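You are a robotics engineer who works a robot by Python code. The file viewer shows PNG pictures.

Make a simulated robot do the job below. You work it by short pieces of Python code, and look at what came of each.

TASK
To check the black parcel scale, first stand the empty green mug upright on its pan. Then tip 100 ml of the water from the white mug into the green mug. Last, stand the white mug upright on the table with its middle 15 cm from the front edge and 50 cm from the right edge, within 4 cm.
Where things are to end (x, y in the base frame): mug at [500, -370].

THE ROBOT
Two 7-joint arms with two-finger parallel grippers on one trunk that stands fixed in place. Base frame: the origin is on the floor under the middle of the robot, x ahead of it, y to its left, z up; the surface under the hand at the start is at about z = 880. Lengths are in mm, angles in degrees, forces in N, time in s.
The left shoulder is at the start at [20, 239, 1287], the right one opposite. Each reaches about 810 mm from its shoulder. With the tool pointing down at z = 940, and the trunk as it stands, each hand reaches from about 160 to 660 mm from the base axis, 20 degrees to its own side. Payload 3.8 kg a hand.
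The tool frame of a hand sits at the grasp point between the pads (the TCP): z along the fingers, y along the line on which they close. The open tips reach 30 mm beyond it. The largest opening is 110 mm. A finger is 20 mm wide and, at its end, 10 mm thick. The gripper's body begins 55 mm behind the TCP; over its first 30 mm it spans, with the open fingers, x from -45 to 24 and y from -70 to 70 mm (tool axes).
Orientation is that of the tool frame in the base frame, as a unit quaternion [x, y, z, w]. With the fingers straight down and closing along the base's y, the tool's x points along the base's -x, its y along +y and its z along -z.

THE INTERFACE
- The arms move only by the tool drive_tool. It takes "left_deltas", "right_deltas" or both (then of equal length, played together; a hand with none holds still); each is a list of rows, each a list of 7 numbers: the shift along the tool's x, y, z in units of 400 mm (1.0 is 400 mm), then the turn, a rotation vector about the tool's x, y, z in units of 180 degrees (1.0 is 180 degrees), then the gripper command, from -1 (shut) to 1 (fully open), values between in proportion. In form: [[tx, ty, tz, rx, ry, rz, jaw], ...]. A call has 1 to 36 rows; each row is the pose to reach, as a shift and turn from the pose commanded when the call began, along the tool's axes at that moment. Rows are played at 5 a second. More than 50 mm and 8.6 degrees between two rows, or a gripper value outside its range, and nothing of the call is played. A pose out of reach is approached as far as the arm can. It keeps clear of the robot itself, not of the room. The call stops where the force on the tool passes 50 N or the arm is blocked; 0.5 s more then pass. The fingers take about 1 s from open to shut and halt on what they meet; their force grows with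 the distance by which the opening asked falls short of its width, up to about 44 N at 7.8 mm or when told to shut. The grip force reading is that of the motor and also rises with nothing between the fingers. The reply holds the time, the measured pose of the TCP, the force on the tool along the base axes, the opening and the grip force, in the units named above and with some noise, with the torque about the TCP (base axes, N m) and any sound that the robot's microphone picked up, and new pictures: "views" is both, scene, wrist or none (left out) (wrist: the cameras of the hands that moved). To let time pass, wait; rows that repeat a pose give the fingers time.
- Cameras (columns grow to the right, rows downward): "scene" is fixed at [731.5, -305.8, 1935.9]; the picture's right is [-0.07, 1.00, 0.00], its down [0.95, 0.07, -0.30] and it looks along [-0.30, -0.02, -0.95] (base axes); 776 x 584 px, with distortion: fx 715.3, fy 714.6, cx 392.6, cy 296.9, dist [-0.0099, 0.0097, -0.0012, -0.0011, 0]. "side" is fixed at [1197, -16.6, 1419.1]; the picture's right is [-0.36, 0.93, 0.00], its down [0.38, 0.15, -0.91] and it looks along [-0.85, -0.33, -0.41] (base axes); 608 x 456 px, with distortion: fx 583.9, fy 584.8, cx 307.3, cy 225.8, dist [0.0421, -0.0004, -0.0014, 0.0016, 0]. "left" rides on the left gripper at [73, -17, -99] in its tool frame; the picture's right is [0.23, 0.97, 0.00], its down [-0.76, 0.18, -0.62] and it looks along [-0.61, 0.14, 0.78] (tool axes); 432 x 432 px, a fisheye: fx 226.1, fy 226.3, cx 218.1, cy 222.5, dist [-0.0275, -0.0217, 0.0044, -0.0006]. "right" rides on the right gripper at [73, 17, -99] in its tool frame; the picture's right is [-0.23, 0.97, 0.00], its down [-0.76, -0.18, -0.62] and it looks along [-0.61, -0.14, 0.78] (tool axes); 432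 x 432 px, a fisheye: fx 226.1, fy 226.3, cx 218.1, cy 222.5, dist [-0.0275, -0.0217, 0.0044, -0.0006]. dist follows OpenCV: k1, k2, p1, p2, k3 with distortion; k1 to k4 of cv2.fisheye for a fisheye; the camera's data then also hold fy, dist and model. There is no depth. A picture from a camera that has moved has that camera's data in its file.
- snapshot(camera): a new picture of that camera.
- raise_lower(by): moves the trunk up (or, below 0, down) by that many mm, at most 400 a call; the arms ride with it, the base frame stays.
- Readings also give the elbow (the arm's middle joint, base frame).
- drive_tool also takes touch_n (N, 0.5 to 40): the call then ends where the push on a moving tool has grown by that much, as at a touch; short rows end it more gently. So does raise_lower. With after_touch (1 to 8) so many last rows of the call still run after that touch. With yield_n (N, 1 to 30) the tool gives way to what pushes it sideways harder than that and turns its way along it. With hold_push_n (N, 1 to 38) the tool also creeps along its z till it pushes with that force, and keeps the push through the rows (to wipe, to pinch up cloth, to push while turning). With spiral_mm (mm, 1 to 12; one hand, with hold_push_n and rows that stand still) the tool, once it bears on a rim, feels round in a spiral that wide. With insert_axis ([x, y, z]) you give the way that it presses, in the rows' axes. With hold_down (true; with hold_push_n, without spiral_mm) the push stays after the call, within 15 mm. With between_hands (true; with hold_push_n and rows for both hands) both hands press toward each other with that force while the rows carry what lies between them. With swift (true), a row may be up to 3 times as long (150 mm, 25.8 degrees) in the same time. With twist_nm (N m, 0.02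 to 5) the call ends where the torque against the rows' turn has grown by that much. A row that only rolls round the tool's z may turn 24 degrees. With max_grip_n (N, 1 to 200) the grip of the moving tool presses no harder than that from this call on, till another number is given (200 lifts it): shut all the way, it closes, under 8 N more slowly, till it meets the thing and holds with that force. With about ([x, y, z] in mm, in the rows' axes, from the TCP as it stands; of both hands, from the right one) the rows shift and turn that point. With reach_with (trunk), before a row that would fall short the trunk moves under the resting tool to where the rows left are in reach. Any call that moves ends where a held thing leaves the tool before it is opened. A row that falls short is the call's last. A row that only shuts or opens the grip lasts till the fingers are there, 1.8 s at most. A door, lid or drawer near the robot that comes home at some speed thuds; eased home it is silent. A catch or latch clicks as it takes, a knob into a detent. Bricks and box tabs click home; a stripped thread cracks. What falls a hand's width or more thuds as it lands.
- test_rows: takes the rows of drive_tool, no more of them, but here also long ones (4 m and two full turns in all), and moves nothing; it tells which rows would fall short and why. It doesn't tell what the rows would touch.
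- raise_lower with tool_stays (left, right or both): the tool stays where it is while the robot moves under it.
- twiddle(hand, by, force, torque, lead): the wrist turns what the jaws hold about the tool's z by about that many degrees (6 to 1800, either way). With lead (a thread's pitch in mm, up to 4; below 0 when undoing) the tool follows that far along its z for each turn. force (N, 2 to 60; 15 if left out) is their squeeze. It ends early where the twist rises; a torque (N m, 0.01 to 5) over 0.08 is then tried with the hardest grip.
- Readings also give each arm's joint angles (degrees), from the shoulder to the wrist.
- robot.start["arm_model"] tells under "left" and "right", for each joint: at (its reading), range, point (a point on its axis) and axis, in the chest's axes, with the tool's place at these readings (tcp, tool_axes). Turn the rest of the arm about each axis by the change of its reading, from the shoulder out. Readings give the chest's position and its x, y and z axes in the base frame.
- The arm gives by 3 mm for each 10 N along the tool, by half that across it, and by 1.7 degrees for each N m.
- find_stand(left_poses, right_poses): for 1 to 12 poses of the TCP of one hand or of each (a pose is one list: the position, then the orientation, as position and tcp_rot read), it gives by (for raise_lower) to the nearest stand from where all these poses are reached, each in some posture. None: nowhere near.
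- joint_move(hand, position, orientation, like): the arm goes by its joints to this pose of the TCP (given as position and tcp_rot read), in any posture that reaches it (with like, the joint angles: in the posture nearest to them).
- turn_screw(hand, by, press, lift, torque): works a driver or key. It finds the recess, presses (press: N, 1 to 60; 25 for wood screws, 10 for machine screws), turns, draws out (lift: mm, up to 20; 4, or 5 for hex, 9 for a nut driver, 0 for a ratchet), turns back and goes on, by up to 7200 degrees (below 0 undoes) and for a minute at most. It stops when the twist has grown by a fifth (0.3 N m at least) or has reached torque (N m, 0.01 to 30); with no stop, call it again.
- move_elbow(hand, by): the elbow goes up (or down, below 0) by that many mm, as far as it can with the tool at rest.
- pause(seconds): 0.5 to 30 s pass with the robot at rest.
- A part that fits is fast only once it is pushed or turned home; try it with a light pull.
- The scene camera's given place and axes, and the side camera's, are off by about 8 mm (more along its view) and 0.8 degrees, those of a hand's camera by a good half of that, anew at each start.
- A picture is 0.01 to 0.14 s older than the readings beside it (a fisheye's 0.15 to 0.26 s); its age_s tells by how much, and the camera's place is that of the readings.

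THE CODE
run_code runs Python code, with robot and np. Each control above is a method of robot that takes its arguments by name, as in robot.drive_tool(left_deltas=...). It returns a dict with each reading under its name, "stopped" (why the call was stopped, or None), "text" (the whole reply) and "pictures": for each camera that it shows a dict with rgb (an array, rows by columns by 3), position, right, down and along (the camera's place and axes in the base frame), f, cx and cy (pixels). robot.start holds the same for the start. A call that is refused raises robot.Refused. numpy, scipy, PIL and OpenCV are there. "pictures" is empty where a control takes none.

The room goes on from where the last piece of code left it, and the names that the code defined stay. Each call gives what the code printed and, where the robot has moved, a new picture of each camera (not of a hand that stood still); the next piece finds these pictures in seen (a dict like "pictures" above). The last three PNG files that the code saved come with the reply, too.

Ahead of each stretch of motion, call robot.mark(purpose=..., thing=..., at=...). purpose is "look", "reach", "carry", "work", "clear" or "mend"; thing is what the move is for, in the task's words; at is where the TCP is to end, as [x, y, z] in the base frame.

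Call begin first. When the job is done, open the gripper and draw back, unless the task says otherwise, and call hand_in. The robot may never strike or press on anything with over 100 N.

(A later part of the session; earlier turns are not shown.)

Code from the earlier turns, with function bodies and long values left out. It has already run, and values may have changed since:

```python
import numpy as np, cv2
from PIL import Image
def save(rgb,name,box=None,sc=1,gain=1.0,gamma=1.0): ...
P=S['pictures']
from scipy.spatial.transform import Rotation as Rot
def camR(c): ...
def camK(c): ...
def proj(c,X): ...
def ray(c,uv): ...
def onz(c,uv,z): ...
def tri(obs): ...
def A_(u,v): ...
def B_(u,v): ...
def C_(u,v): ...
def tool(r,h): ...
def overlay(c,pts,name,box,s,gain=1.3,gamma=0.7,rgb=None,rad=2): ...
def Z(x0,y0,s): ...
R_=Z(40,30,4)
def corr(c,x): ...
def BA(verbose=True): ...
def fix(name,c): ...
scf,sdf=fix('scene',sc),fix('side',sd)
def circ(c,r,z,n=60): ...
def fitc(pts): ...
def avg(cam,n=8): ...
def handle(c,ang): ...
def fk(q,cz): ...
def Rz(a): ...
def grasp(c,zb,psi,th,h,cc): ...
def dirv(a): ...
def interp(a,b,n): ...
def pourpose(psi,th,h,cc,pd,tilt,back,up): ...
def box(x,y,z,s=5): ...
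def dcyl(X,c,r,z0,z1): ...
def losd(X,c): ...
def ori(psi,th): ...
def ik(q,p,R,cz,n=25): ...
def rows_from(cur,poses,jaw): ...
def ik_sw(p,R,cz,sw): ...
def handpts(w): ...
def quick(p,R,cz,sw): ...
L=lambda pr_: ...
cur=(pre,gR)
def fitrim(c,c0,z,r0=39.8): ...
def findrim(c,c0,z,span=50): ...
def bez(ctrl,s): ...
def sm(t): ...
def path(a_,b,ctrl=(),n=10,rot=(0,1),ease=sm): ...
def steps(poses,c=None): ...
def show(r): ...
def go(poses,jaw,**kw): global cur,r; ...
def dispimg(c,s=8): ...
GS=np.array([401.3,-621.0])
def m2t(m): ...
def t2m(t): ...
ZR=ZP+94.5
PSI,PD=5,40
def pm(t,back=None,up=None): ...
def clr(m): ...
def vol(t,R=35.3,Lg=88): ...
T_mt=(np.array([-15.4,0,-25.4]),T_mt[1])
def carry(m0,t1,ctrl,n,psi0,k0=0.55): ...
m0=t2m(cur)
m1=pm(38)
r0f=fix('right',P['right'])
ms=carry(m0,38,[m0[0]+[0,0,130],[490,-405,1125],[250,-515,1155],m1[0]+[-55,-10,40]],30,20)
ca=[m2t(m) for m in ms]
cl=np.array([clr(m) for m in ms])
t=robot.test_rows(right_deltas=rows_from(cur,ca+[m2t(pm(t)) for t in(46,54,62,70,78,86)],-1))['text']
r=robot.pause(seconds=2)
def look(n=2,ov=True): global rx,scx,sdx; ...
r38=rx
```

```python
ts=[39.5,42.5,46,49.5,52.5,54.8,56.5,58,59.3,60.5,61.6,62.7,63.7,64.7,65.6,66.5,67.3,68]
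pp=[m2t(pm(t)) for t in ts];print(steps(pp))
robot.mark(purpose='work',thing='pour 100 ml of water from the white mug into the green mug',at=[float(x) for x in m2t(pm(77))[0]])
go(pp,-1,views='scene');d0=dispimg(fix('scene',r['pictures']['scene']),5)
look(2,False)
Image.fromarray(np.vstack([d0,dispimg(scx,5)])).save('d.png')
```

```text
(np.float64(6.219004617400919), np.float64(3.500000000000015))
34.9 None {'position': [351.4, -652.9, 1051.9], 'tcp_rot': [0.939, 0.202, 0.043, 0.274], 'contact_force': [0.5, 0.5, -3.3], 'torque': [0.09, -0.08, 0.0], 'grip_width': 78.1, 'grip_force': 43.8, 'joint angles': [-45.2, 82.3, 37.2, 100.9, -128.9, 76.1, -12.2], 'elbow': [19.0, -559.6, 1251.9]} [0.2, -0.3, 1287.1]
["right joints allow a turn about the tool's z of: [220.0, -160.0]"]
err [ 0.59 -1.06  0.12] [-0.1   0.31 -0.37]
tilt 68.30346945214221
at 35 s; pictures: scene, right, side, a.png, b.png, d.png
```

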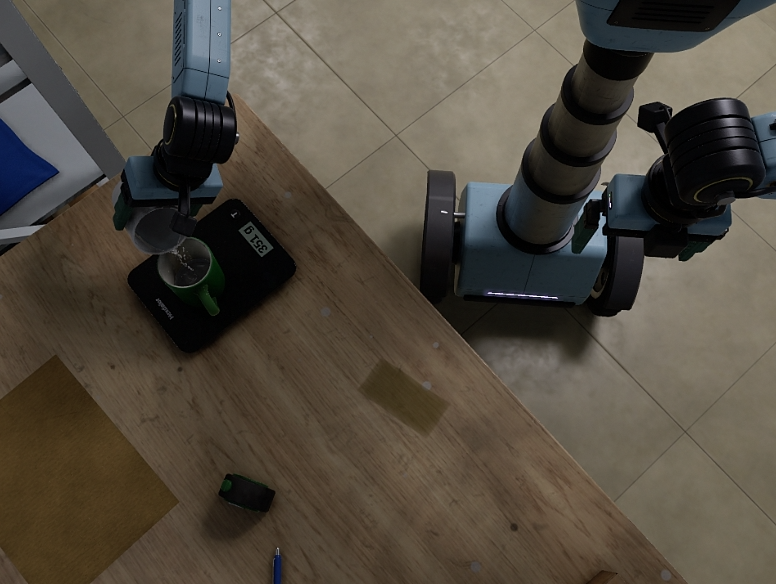

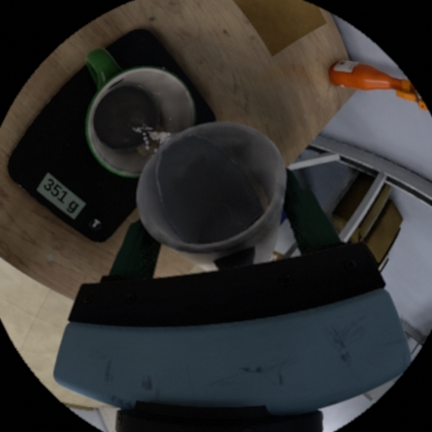

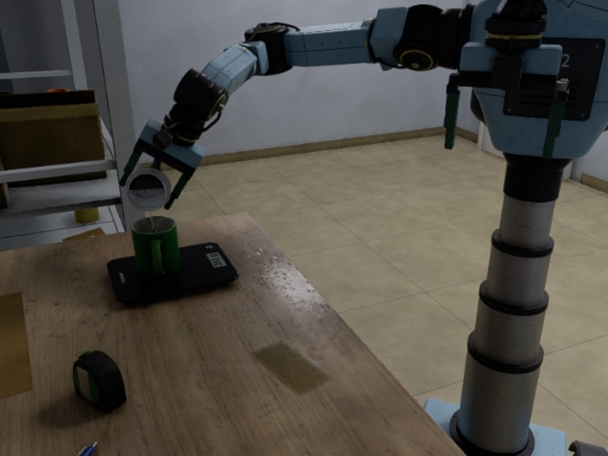

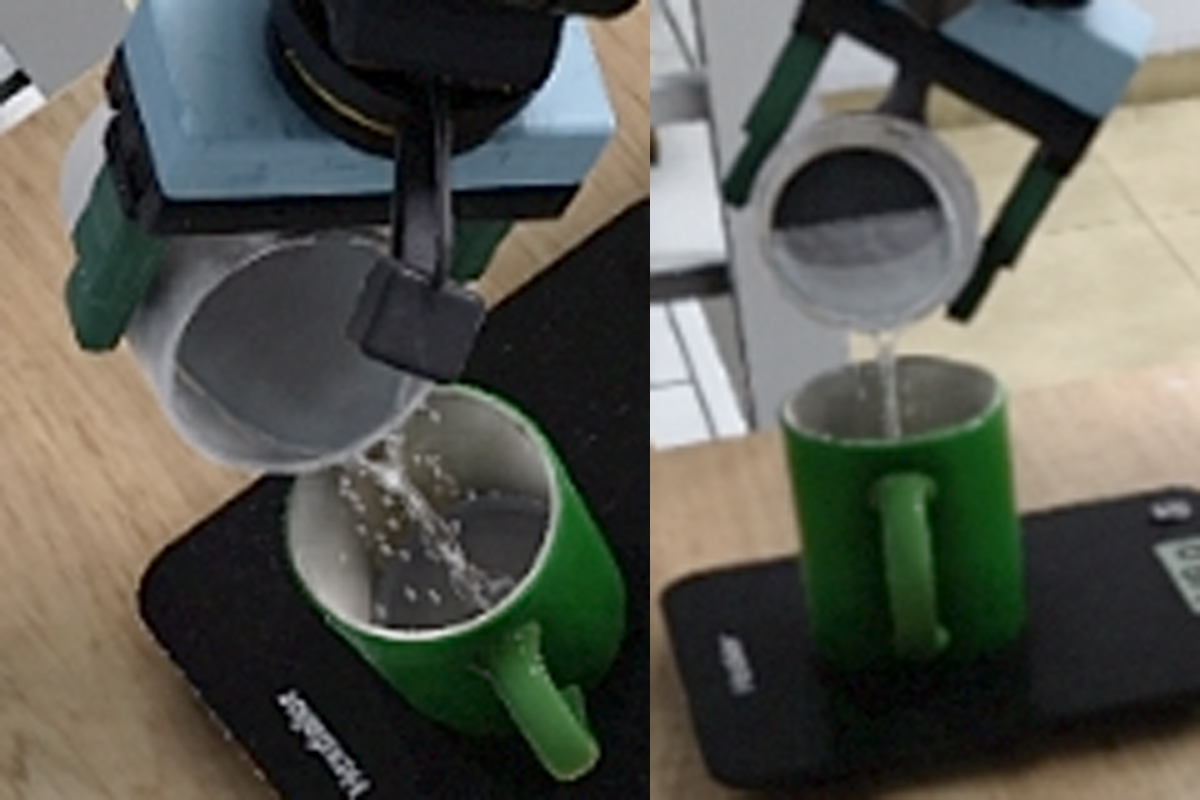

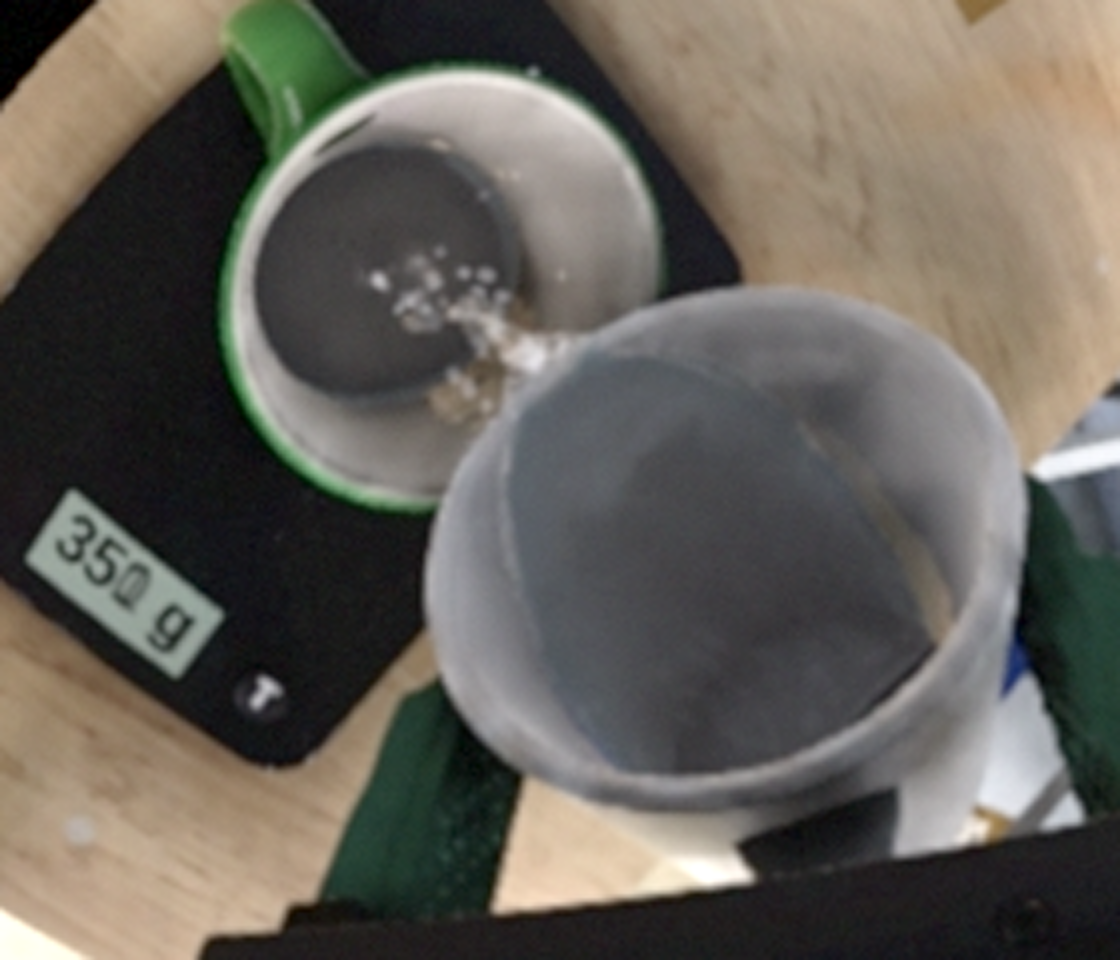

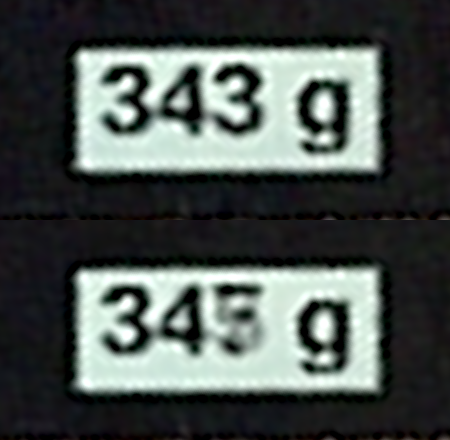

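```python
ds=[dispimg(avg('scene',1),4)]
go([m2t(pm(t)) for t in(68.8,69.8,70.8,71.8,72.7,73.5,74)],-1,views='scene');ds.append(dispimg(fix('scene',r['pictures']['scene']),4))
for i in range(3):
    r=robot.pause(seconds=0.7);ds.append(dispimg(avg('scene',1),4));print(r['t'],r['right_mean force'])
look(1,False);ds.append(dispimg(scx,4))
Image.fromarray(np.vstack(ds)).save('d.png')
```

```text
39.9 None {'position': [354.6, -649.2, 1054.3], 'tcp_rot': [0.93, 0.213, 0.001, 0.298], 'contact_force': [-0.4, 0.4, -3.5], 'torque': [0.1, -0.08, 0.0], 'grip_width': 78.4, 'grip_force': 44.4, 'joint angles': [-46.3, 87.1, 34.8, 100.8, -129.7, 78.7, -9.5], 'elbow': [39.8, -565.0, 1267.2]} [0.1, -0.3, 1287.1]
["right joints allow a turn about the tool's z of: [180.0, -160.0]"]
err [ 0.12 -0.45  0.07] [-0.17 -0.05 -0.42]
40.7 [-0.16, -0.09, -3.63]
41.5 [0.16, -0.05, -3.77]
42.4 [0.38, 0.11, -3.23]
tilt 74.10311909761067
at 43 s; pictures: scene, right, side, a.png, b.png, d.png
```

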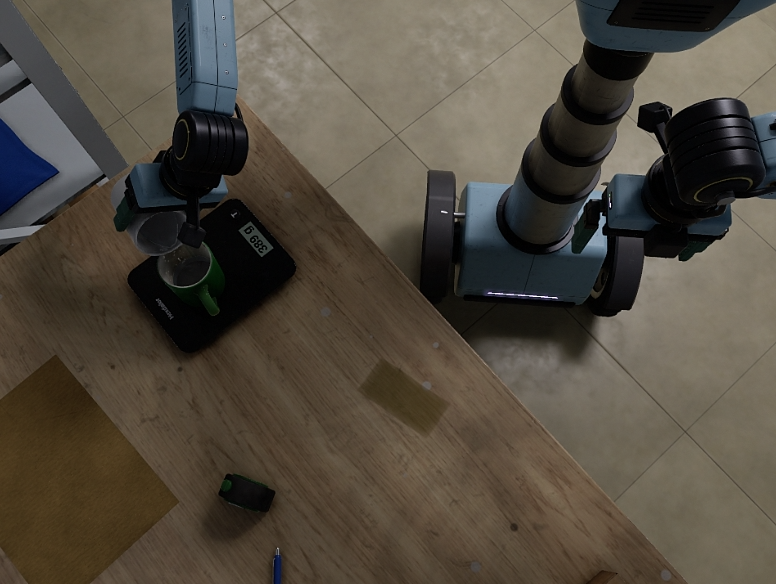

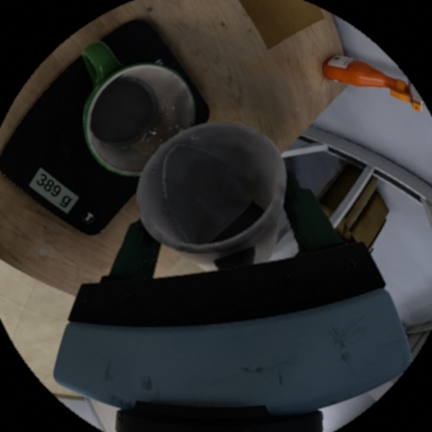

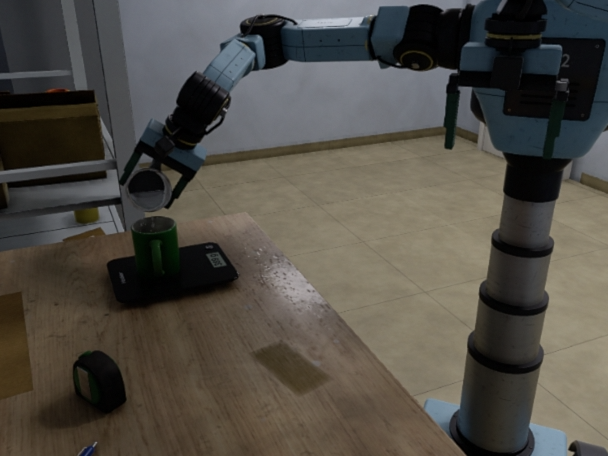

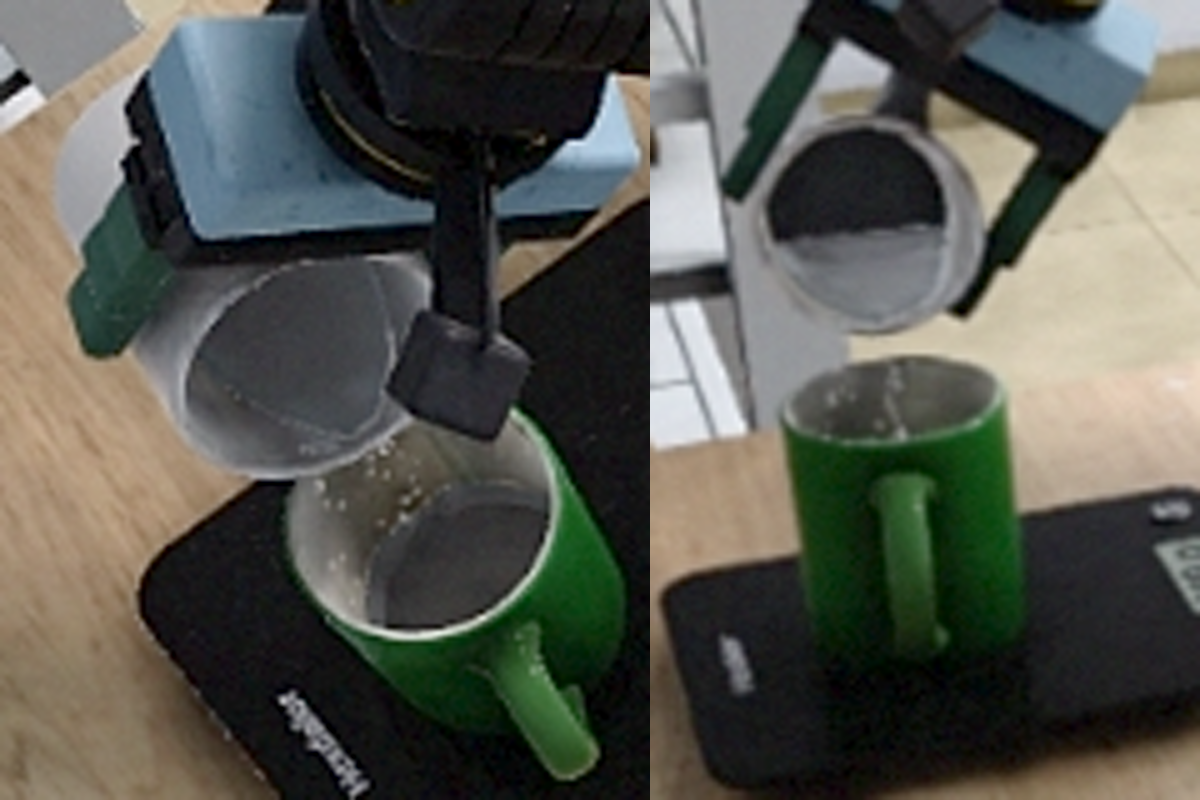

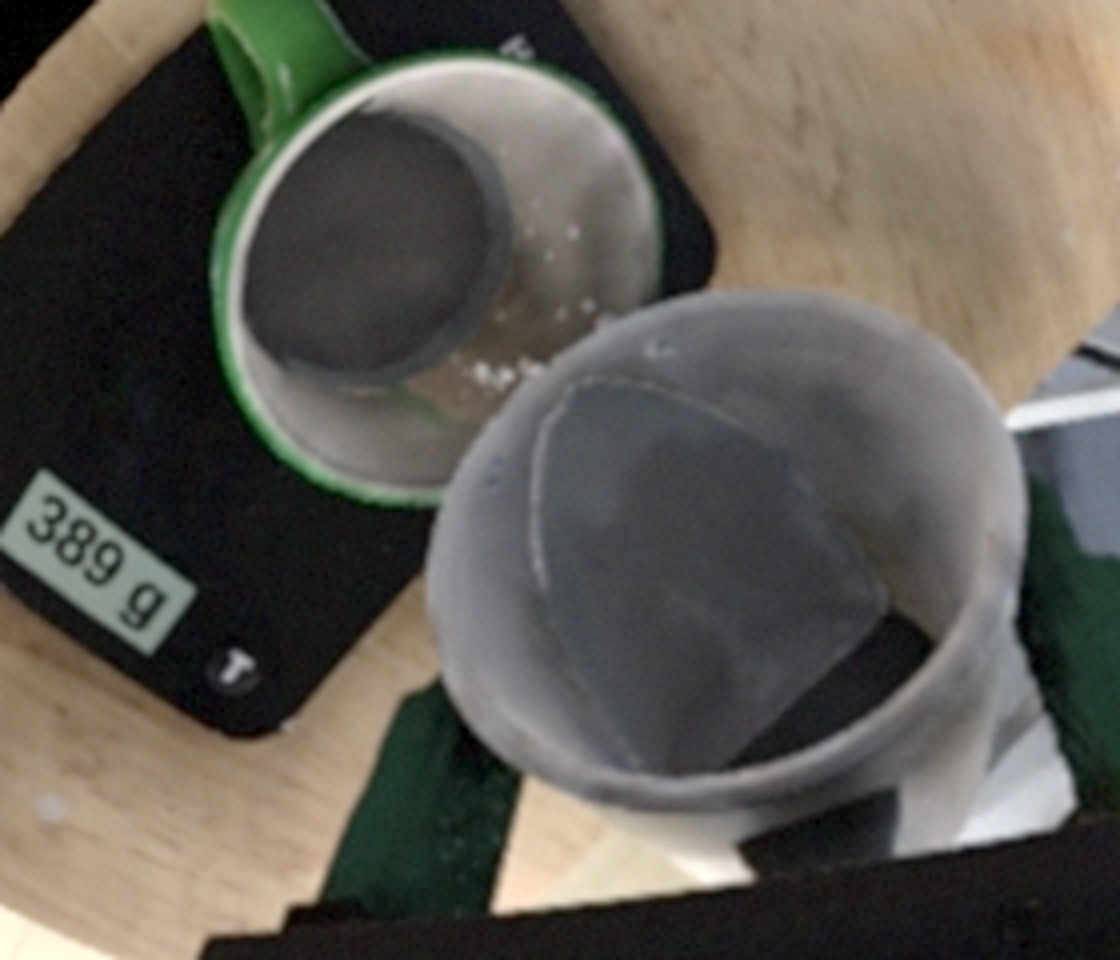

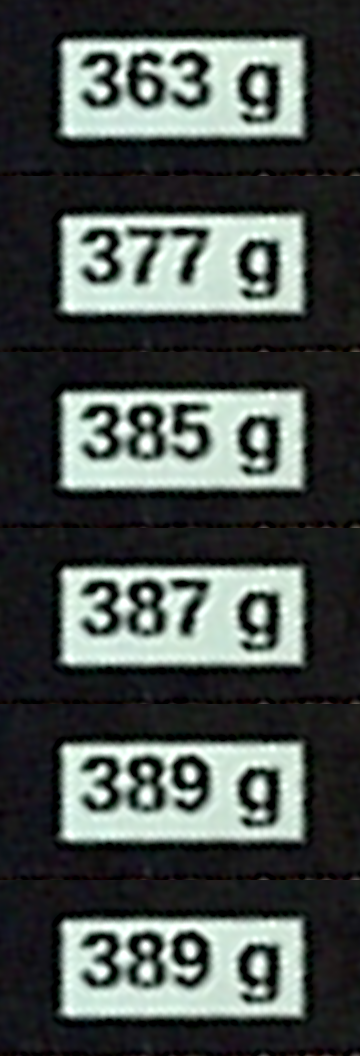

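```python
ds=[dispimg(avg('scene',1),4)]
go([m2t(pm(t,b)) for t,b in((74.5,14),(75.3,12.5),(76.2,11),(76.8,10.5))],-1,views='scene');ds.append(dispimg(fix('scene',r['pictures']['scene']),4))
r=robot.pause(seconds=1.5);print(r['t'],r['right_mean force'])
look(1,False);ds.append(dispimg(scx,4))
Image.fromarray(np.vstack(ds)).save('d.png')
```

```text
45.6 None {'position': [359.1, -645.6, 1055.3], 'tcp_rot': [0.926, 0.219, -0.02, 0.307], 'contact_force': [-0.4, -0.1, -4.2], 'torque': [0.08, -0.02, 0.02], 'grip_width': 78.4, 'grip_force': 43.5, 'joint angles': [-47.4, 90.6, 33.2, 100.2, -128.7, 79.3, -7.7], 'elbow': [50.2, -561.5, 1279.3]} [0.2, -0.3, 1287.1]
["right joints allow a turn about the tool's z of: [180.0, -160.0]"]
err [-0.59 -1.22 -0.05] [ 0.    0.02 -0.39]
47.2 [0.02, -0.06, -3.5]
tilt 76.69519381691863
at 47 s; pictures: scene, right, side, a.png, b.png, d.png
```

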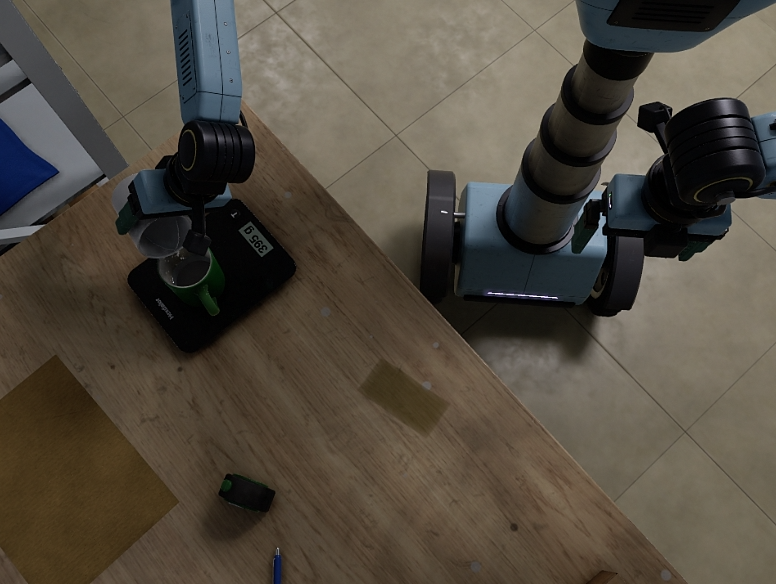

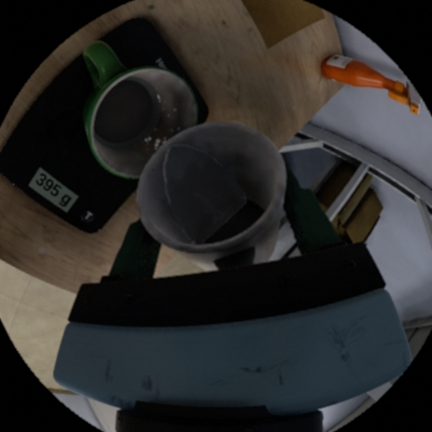

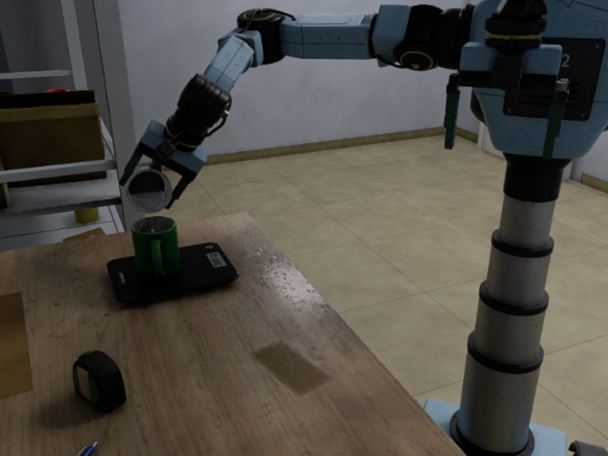

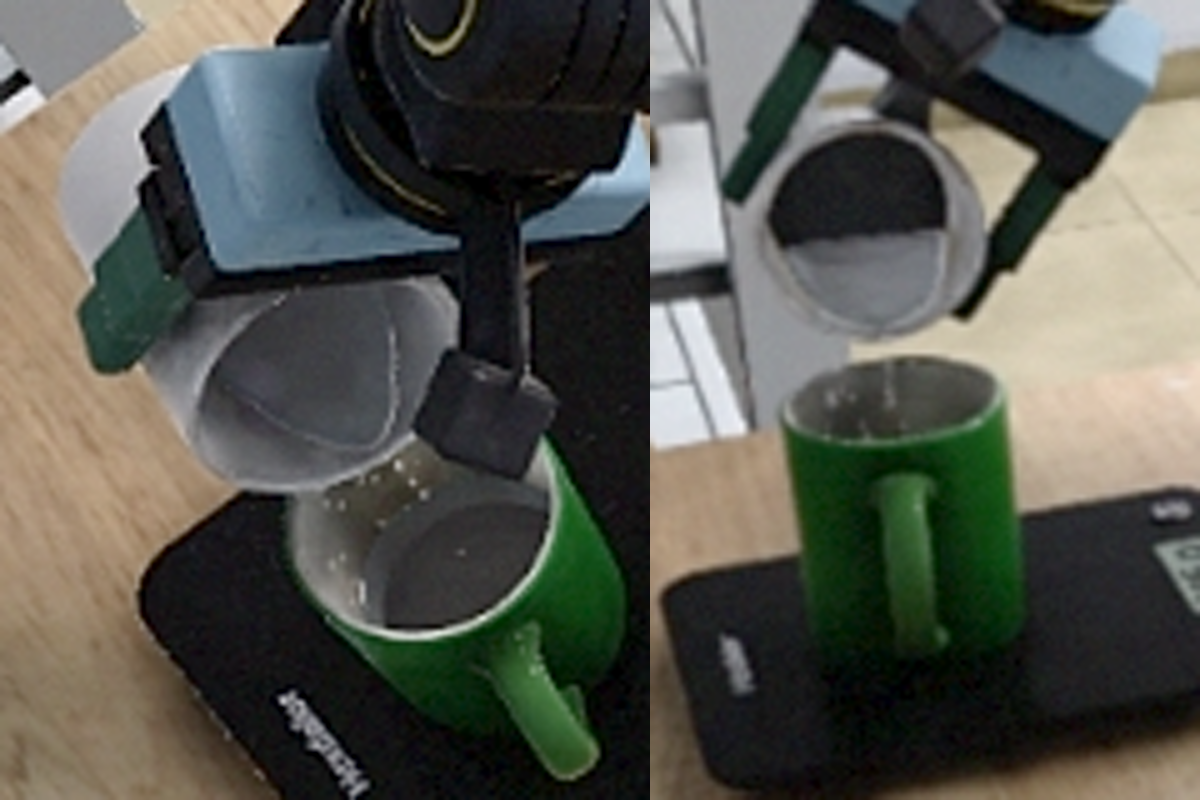

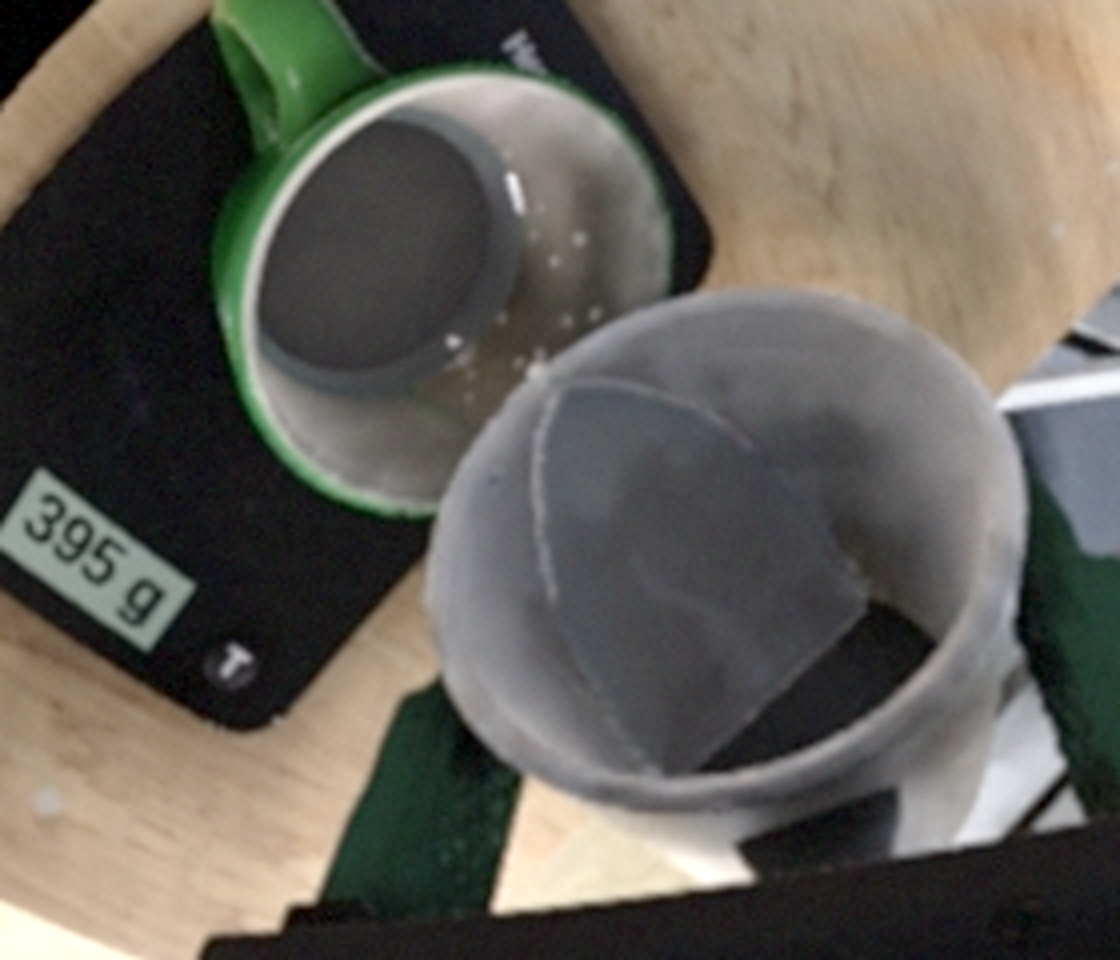

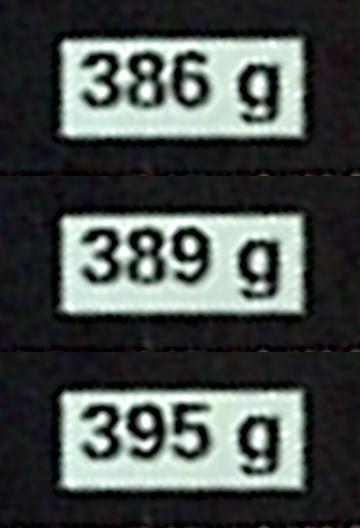

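```python
ds=[dispimg(avg('scene',1),4)]
r=robot.pause(seconds=1.0);print(r['t'],r['right_mean force'])
ds.append(dispimg(avg('scene',1),4))
look(3,False);ds.append(dispimg(avg('scene',1),4))
Image.fromarray(np.vstack(ds)).save('d.png')
overlay(rx,None,'b.png',(75,55,210,190),8,2);
```

```text
51.1 [-0.07, -0.16, -3.35]
tilt 76.69519381691863
at 53 s; pictures: scene, side, a.png, d.png, b.png
```

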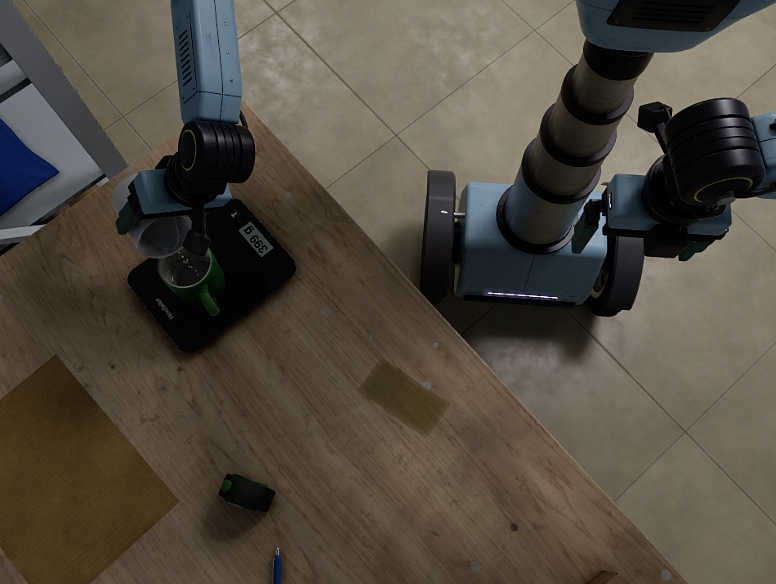

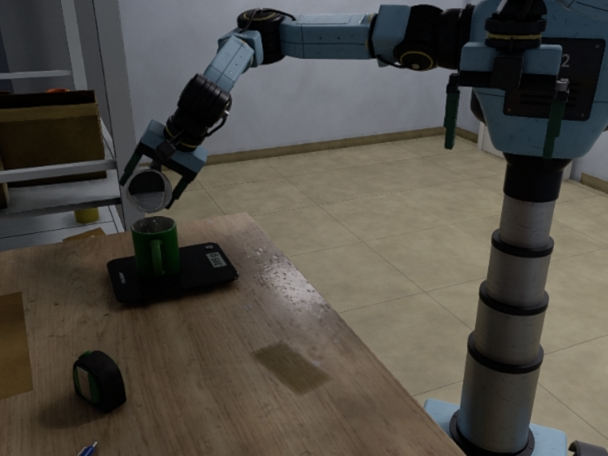

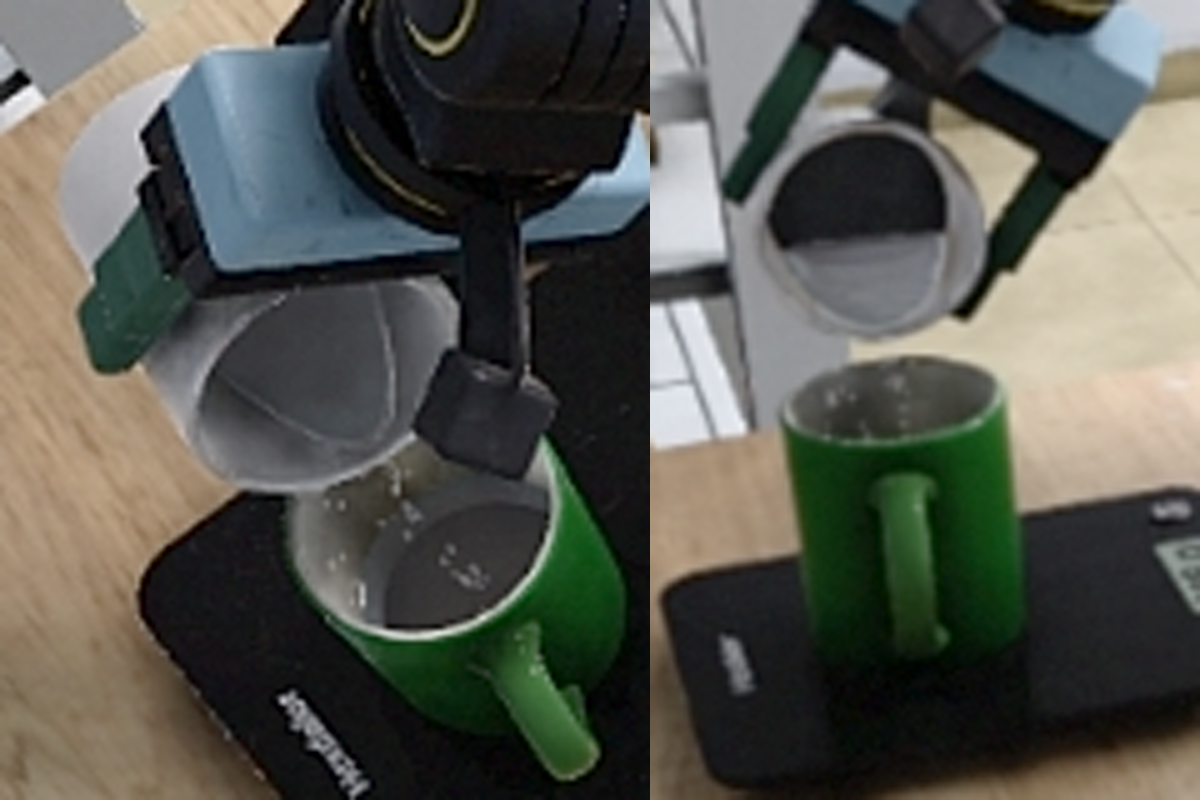

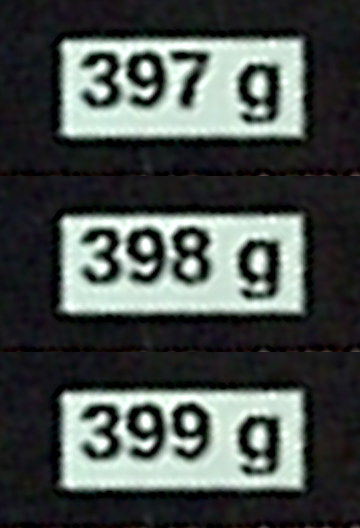

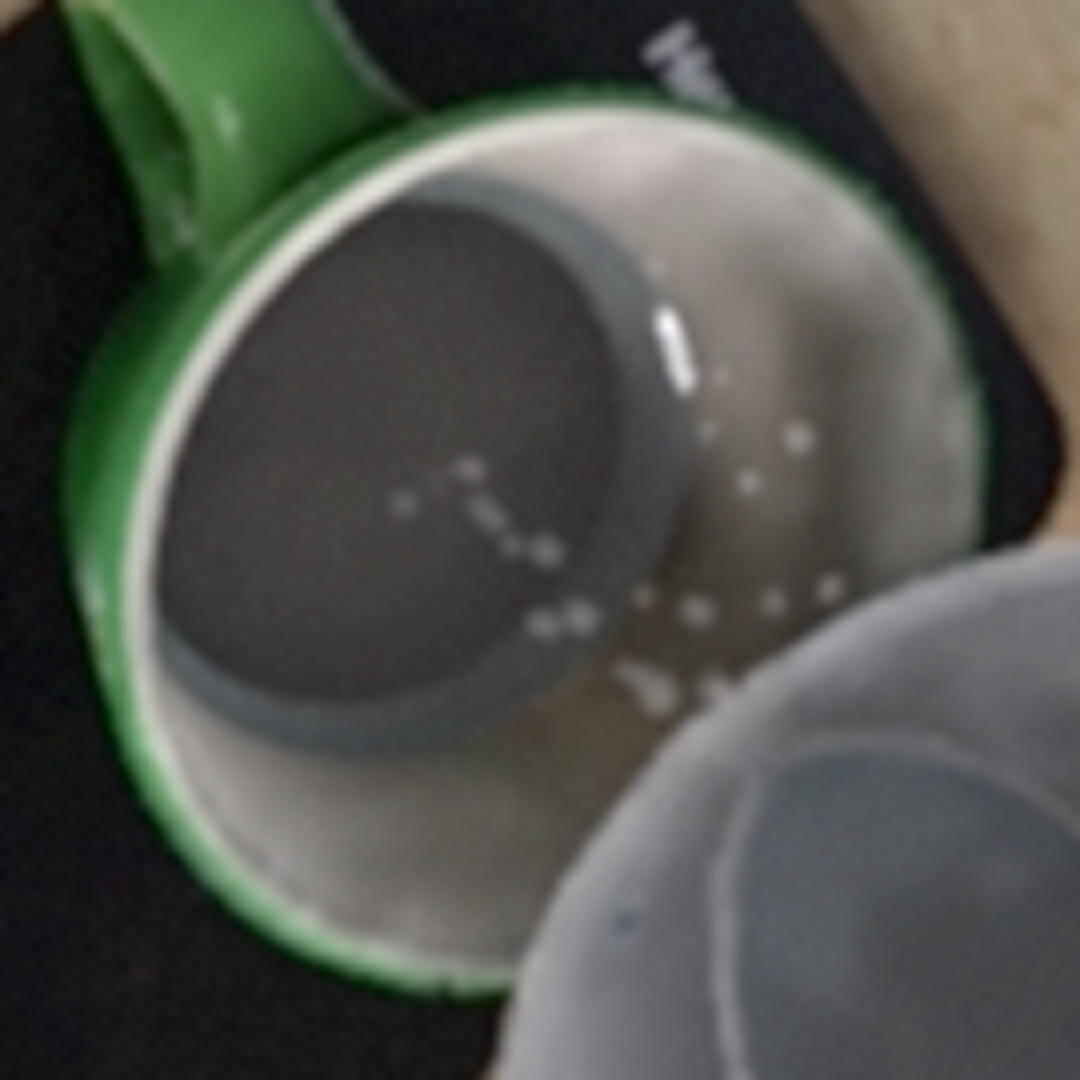

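```python
r77=rx
robot.mark(purpose='work',thing='white mug (tip back to end the pour)',at=[float(x) for x in m2t(pm(38))[0]])
go([m2t(pm(t,b)) for t,b in((75,11),(71,12.5),(65.5,14),(59.5,16),(53.5,None),(47.5,None),(42.5,None),(39.3,None),(38,None))],-1)
look(3,True);print(findrim(scx,GS,ZR,6))
```

```text
55.2 None {'position': [324.7, -675.5, 1036.3], 'tcp_rot': [0.943, 0.135, 0.264, 0.149], 'contact_force': [-0.8, 0.1, -3.2], 'torque': [0.07, 0.01, -0.01], 'grip_width': 78.4, 'grip_force': 43.4, 'joint angles': [-40.9, 60.3, 48.8, 97.1, -115.3, 61.2, -30.8], 'elbow': [-57.5, -530.1, 1171.2]} [-0.1, -0.2, 1288.7]
["right joints allow a turn about the tool's z of: [240.0, -140.0]"]
err [ 0.49 -1.35  1.9 ] [-0.05  0.11 -0.07]
tilt 38.11409944763371
[ 402.8 -620.5]
at 55 s; pictures: scene, right, side, a.png, b.png, d.png
```

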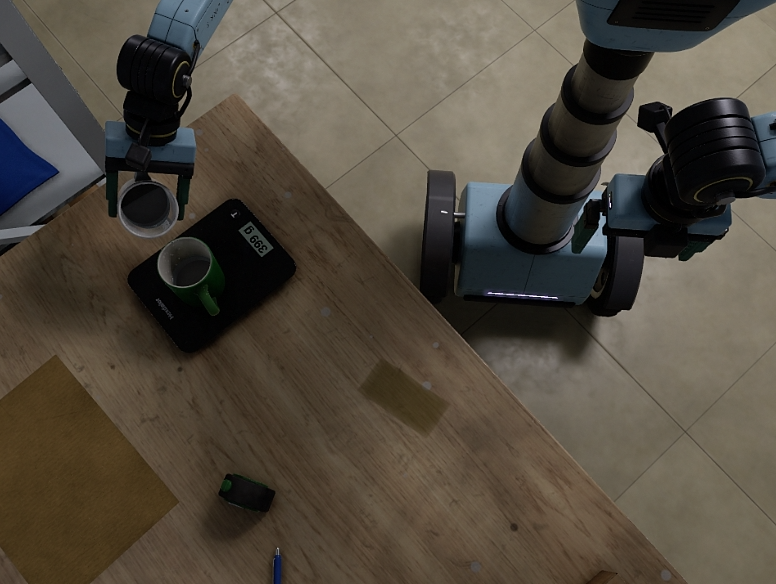

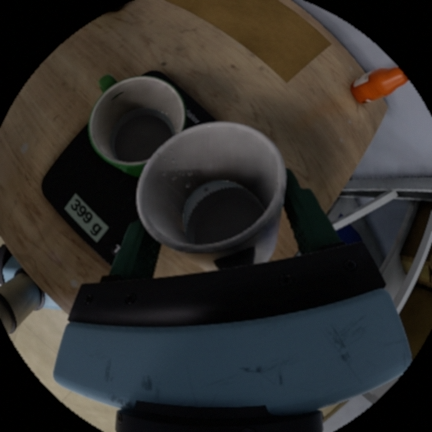

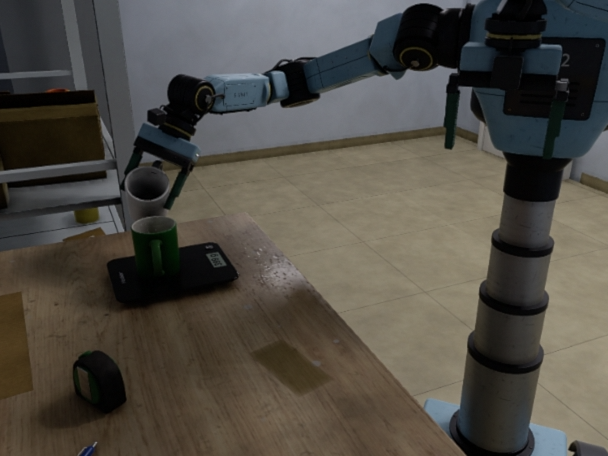

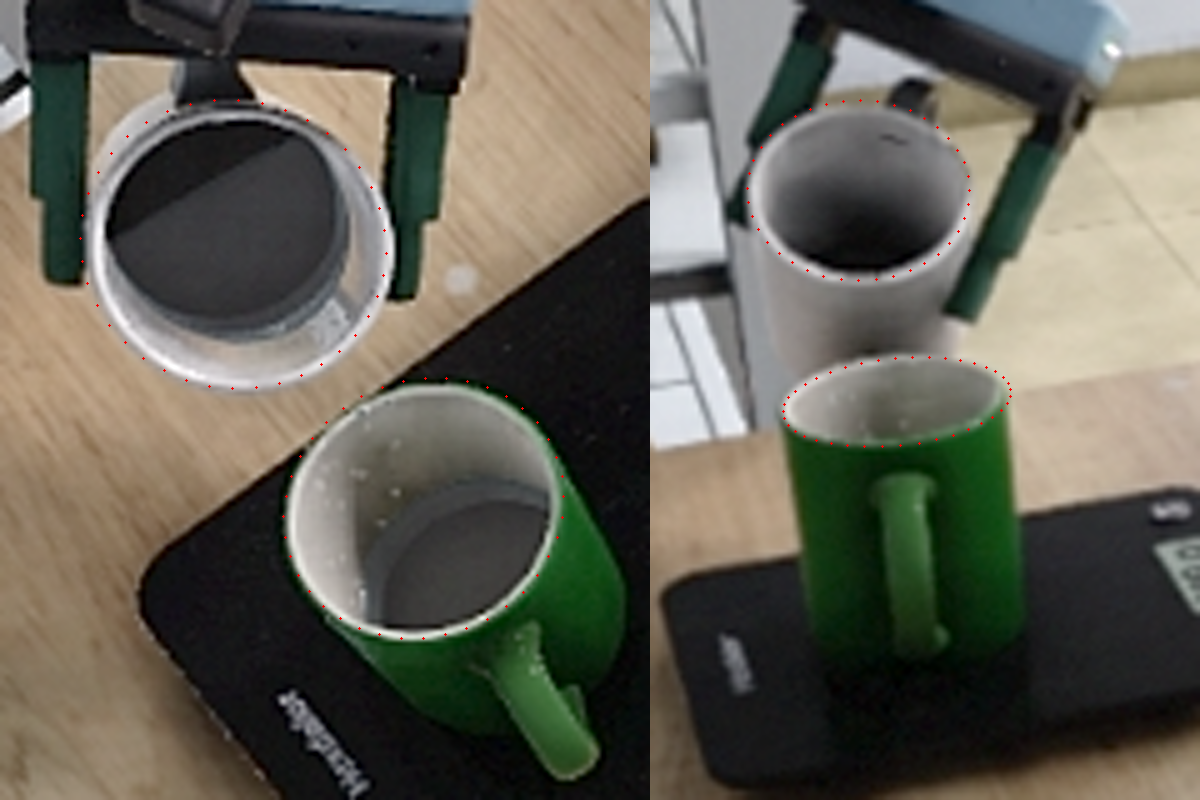

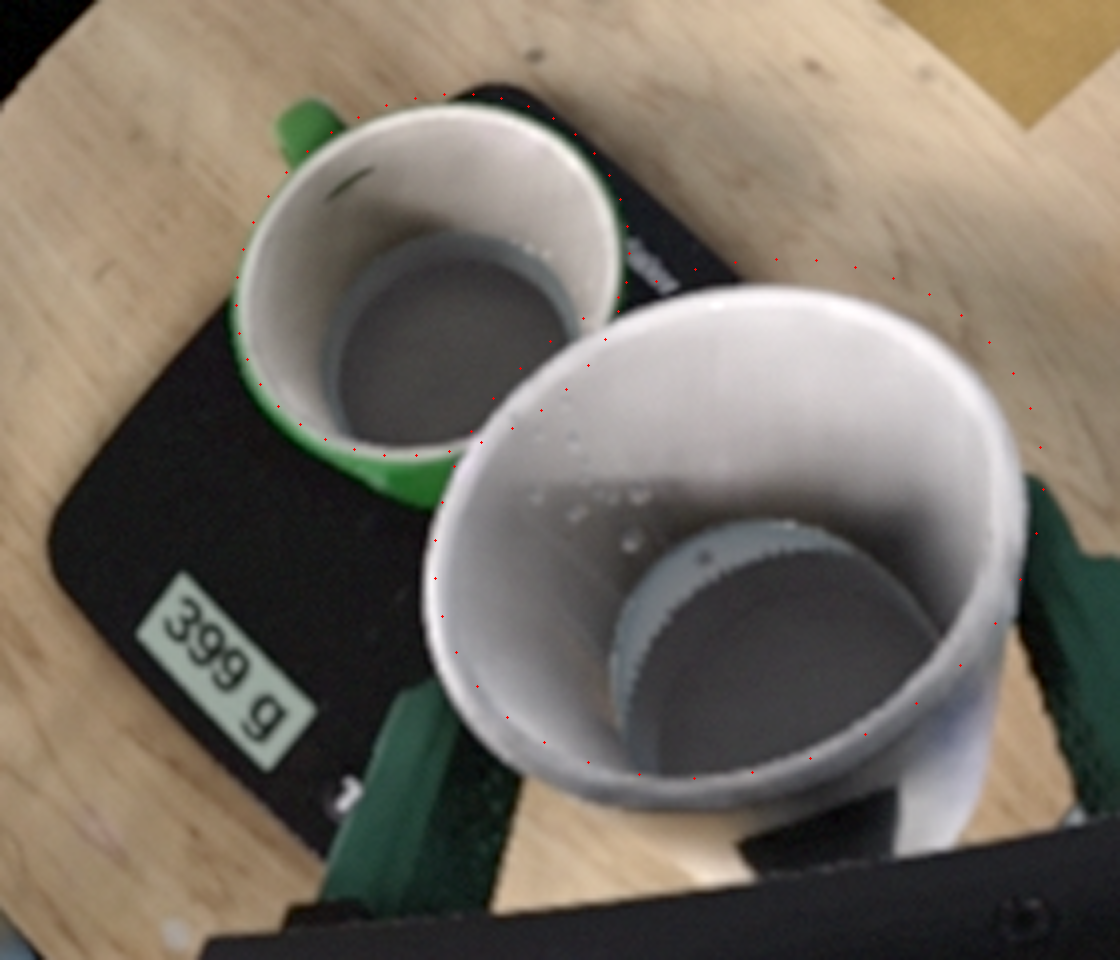

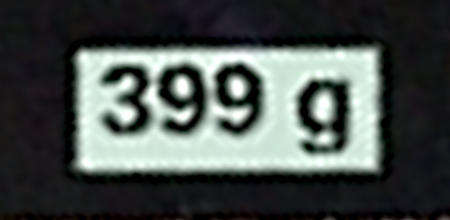

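```python
def oncyl(c,uv,cen,R):
    d=ray(c,uv);o=c['position'][:2]-cen;A=(d[:,:2]**2).sum(1);B=d[:,:2]@o;C=o@o-R*R
    return c['position'][2]+d[:,2]*(-B+np.sqrt(B*B-A*C))/A
q=Z(100,160,5);w=Z(30,50,4);cen=np.array([402.5,-620.5])
for Ri in(35.,):
    b=oncyl(scx,[q(500,510),q(425,541),q(388,620)],cen,Ri);l=oncyl(scx,[q(490,478),q(400,520),q(365,600)],cen,Ri);print('scene',b,l,(l-b).mean()*np.pi*Ri**2/1000)
    b=oncyl(r38,[w(460,274),w(385,305),w(530,297)],cen-[2.5,0],Ri);l=oncyl(rx,[w(460,231),w(372,265),w(545,262)],cen-[1.5,0],Ri);print('hand',b,l,(l-b).mean()*np.pi*Ri**2/1000)
TG=np.array([502.,-371.]);psiE=0
mE=(np.r_[TG,974.0+6],Rz(psiE))
ms=carry(mE,38,[mE[0]+[0,0,95],[420,-420,1100],[265,-520,1140],m1[0]+[-55,-10,35]],24,psiE,0.45)
ms=ms[-2::-1]+[mE];cb=[m2t(m) for m in ms]
for m in ms: print(m[0].round(0),round(np.degrees(np.arccos(min(1,m[1][2,2])))),clr(m))
print(steps(cb));print(robot.test_rows(right_deltas=rows_from(cur,cb+[(cb[-1][0]-[0,0,12],cb[-1][1]),(cb[-1][0]-130*cb[-1][1][:,2]+[0,0,50],cb[-1][1])],-1))['text'])
```

```text
scene [898.43 901.46 902.74] [925.5  924.33 927.67] 96.03316154445643
hand [894.44 895.72 888.89] [924.35 925.33 922.29] 119.18979931797347
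[ 348. -665. 1048.] 37 (18, 25, 51, 102, 78)
[ 342. -665. 1052.] 36 (22, 30, 54, 97, 79)
[ 334. -662. 1058.] 33 (29, 39, 60, 91, 78)
[ 325. -654. 1066.] 30 (34, 49, 67, 91, 75)
[ 318. -641. 1075.] 26 (36, 60, 75, 98, 69)
[ 314. -623. 1084.] 22 (34, 71, 84, 112, 60)
[ 314. -602. 1091.] 17 (29, 78, 91, 130, 43)
[ 319. -578. 1097.] 13 (25, 74, 98, 152, 21)
[ 327. -553. 1100.] 9 (27, 72, 103, 175, 0)
[ 339. -529. 1102.] 6 (35, 70, 107, 199, 0)
[ 354. -505. 1102.] 3 (47, 72, 108, 225, 0)
[ 371. -482. 1099.] 1 (63, 79, 107, 251, 0)
[ 390. -461. 1095.] 0 (81, 90, 103, 277, 0)
[ 409. -441. 1089.] 0 (100, 104, 97, 300, 0)
[ 429. -424. 1081.] 0 (119, 115, 89, 321, 1)
[ 448. -408. 1071.] 0 (138, 126, 79, 340, 14)
[ 465. -396. 1058.] 0 (154, 132, 66, 357, 21)
[ 479. -385. 1044.] 0 (168, 138, 52, 371, 32)
[ 490. -378. 1029.] 0 (178, 143, 37, 382, 41)
[ 497. -374. 1013.] 0 (185, 147, 21, 389, 48)
[ 500. -372. 1000.] 0 (188, 149, 8, 393, 53)
[ 502. -371.  989.] 0 (189, 150, -3, 394, 55)
[ 502. -371.  982.] 0 (190, 150, -10, 394, 56)
[ 502. -371.  980.] 0 (190, 150, -12, 394, 57)
(np.float64(29.573104403438304), np.float64(4.308929515541083))
every row is in reach
at 55 s; pictures: scene, side
```

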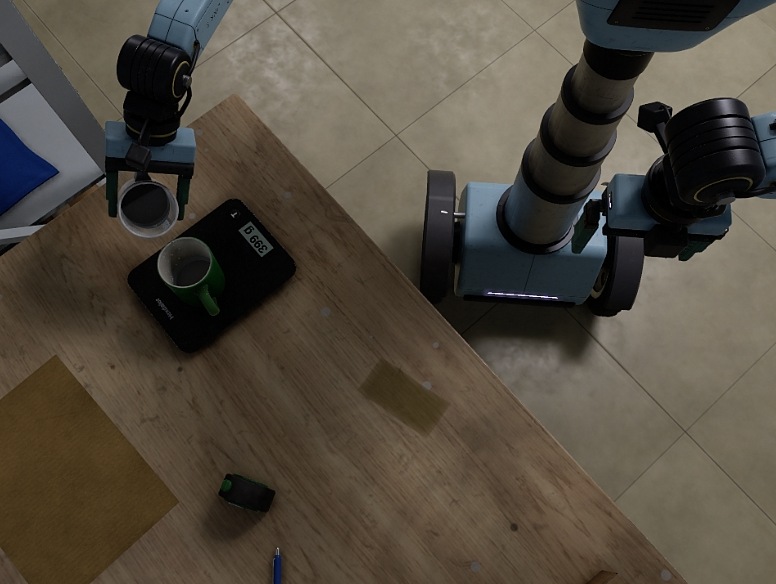

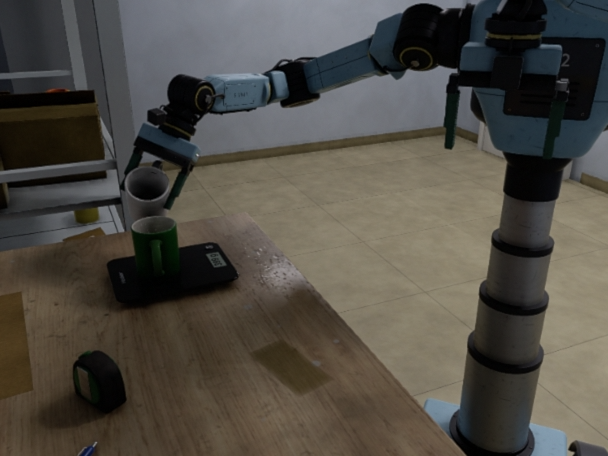

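```python
robot.mark(purpose='carry',thing='white mug',at=[float(x) for x in cb[-1][0]-[0,0,6]])
go(cb,-1)
if not r['stopped']:
    go([(cur[0]-[0,0,d],cur[1]) for d in(1.8,3.3,4.6,5.8,7,8.2,9.4,10.6,12)],-1,touch_n=3)
```

```text
60.2 None {'position': [486.7, -373.8, 953.8], 'tcp_rot': [0.857, -0.001, 0.515, 0.003], 'contact_force': [-0.4, -0.1, -3.6], 'torque': [-0.01, 0.05, 0.02], 'grip_width': 78.4, 'grip_force': 43.7, 'joint angles': [-4.6, 22.5, 6.8, 109.0, -158.4, 43.5, 2.0], 'elbow': [27.2, -364.3, 987.3]} [-0.2, 0.0, 1288.4]
["right joints allow a turn about the tool's z of: [140.0, -190.0]"]
err [ 0.1 -2.8 -0.8] [-0.41 -0.05 -0.12]
61.8 stopped in row 5 (right hand): the force on the tool changed by as much as was asked; the commanded pose now lies on the row's line, as far along as the tool got {'position': [488.3, -371.6, 949.7], 'tcp_rot': [0.858, -0.001, 0.514, 0.003], 'contact_force': [-0.2, -0.1, -2.6], 'torque': [0.03, 0.08, 0.02], 'grip_width': 78.4, 'grip_force': 43.3, 'joint angles': [-4.7, 22.2, 6.7, 108.4, -158.5, 43.0, 1.8], 'elbow': [26.0, -365.1, 990.6]} [-0.3, 0.0, 1288.4]
["right joints allow a turn about the tool's z of: [140.0, -190.0]", "stopped in row 5 (right hand): the force on the tool changed by as much as was asked; the commanded pose now lies on the row's line, as far along as the tool got"]
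err [ 1.7 -0.6  7.1] [-0.41  0.11 -0.12]
at 62 s; pictures: scene, right, side
```

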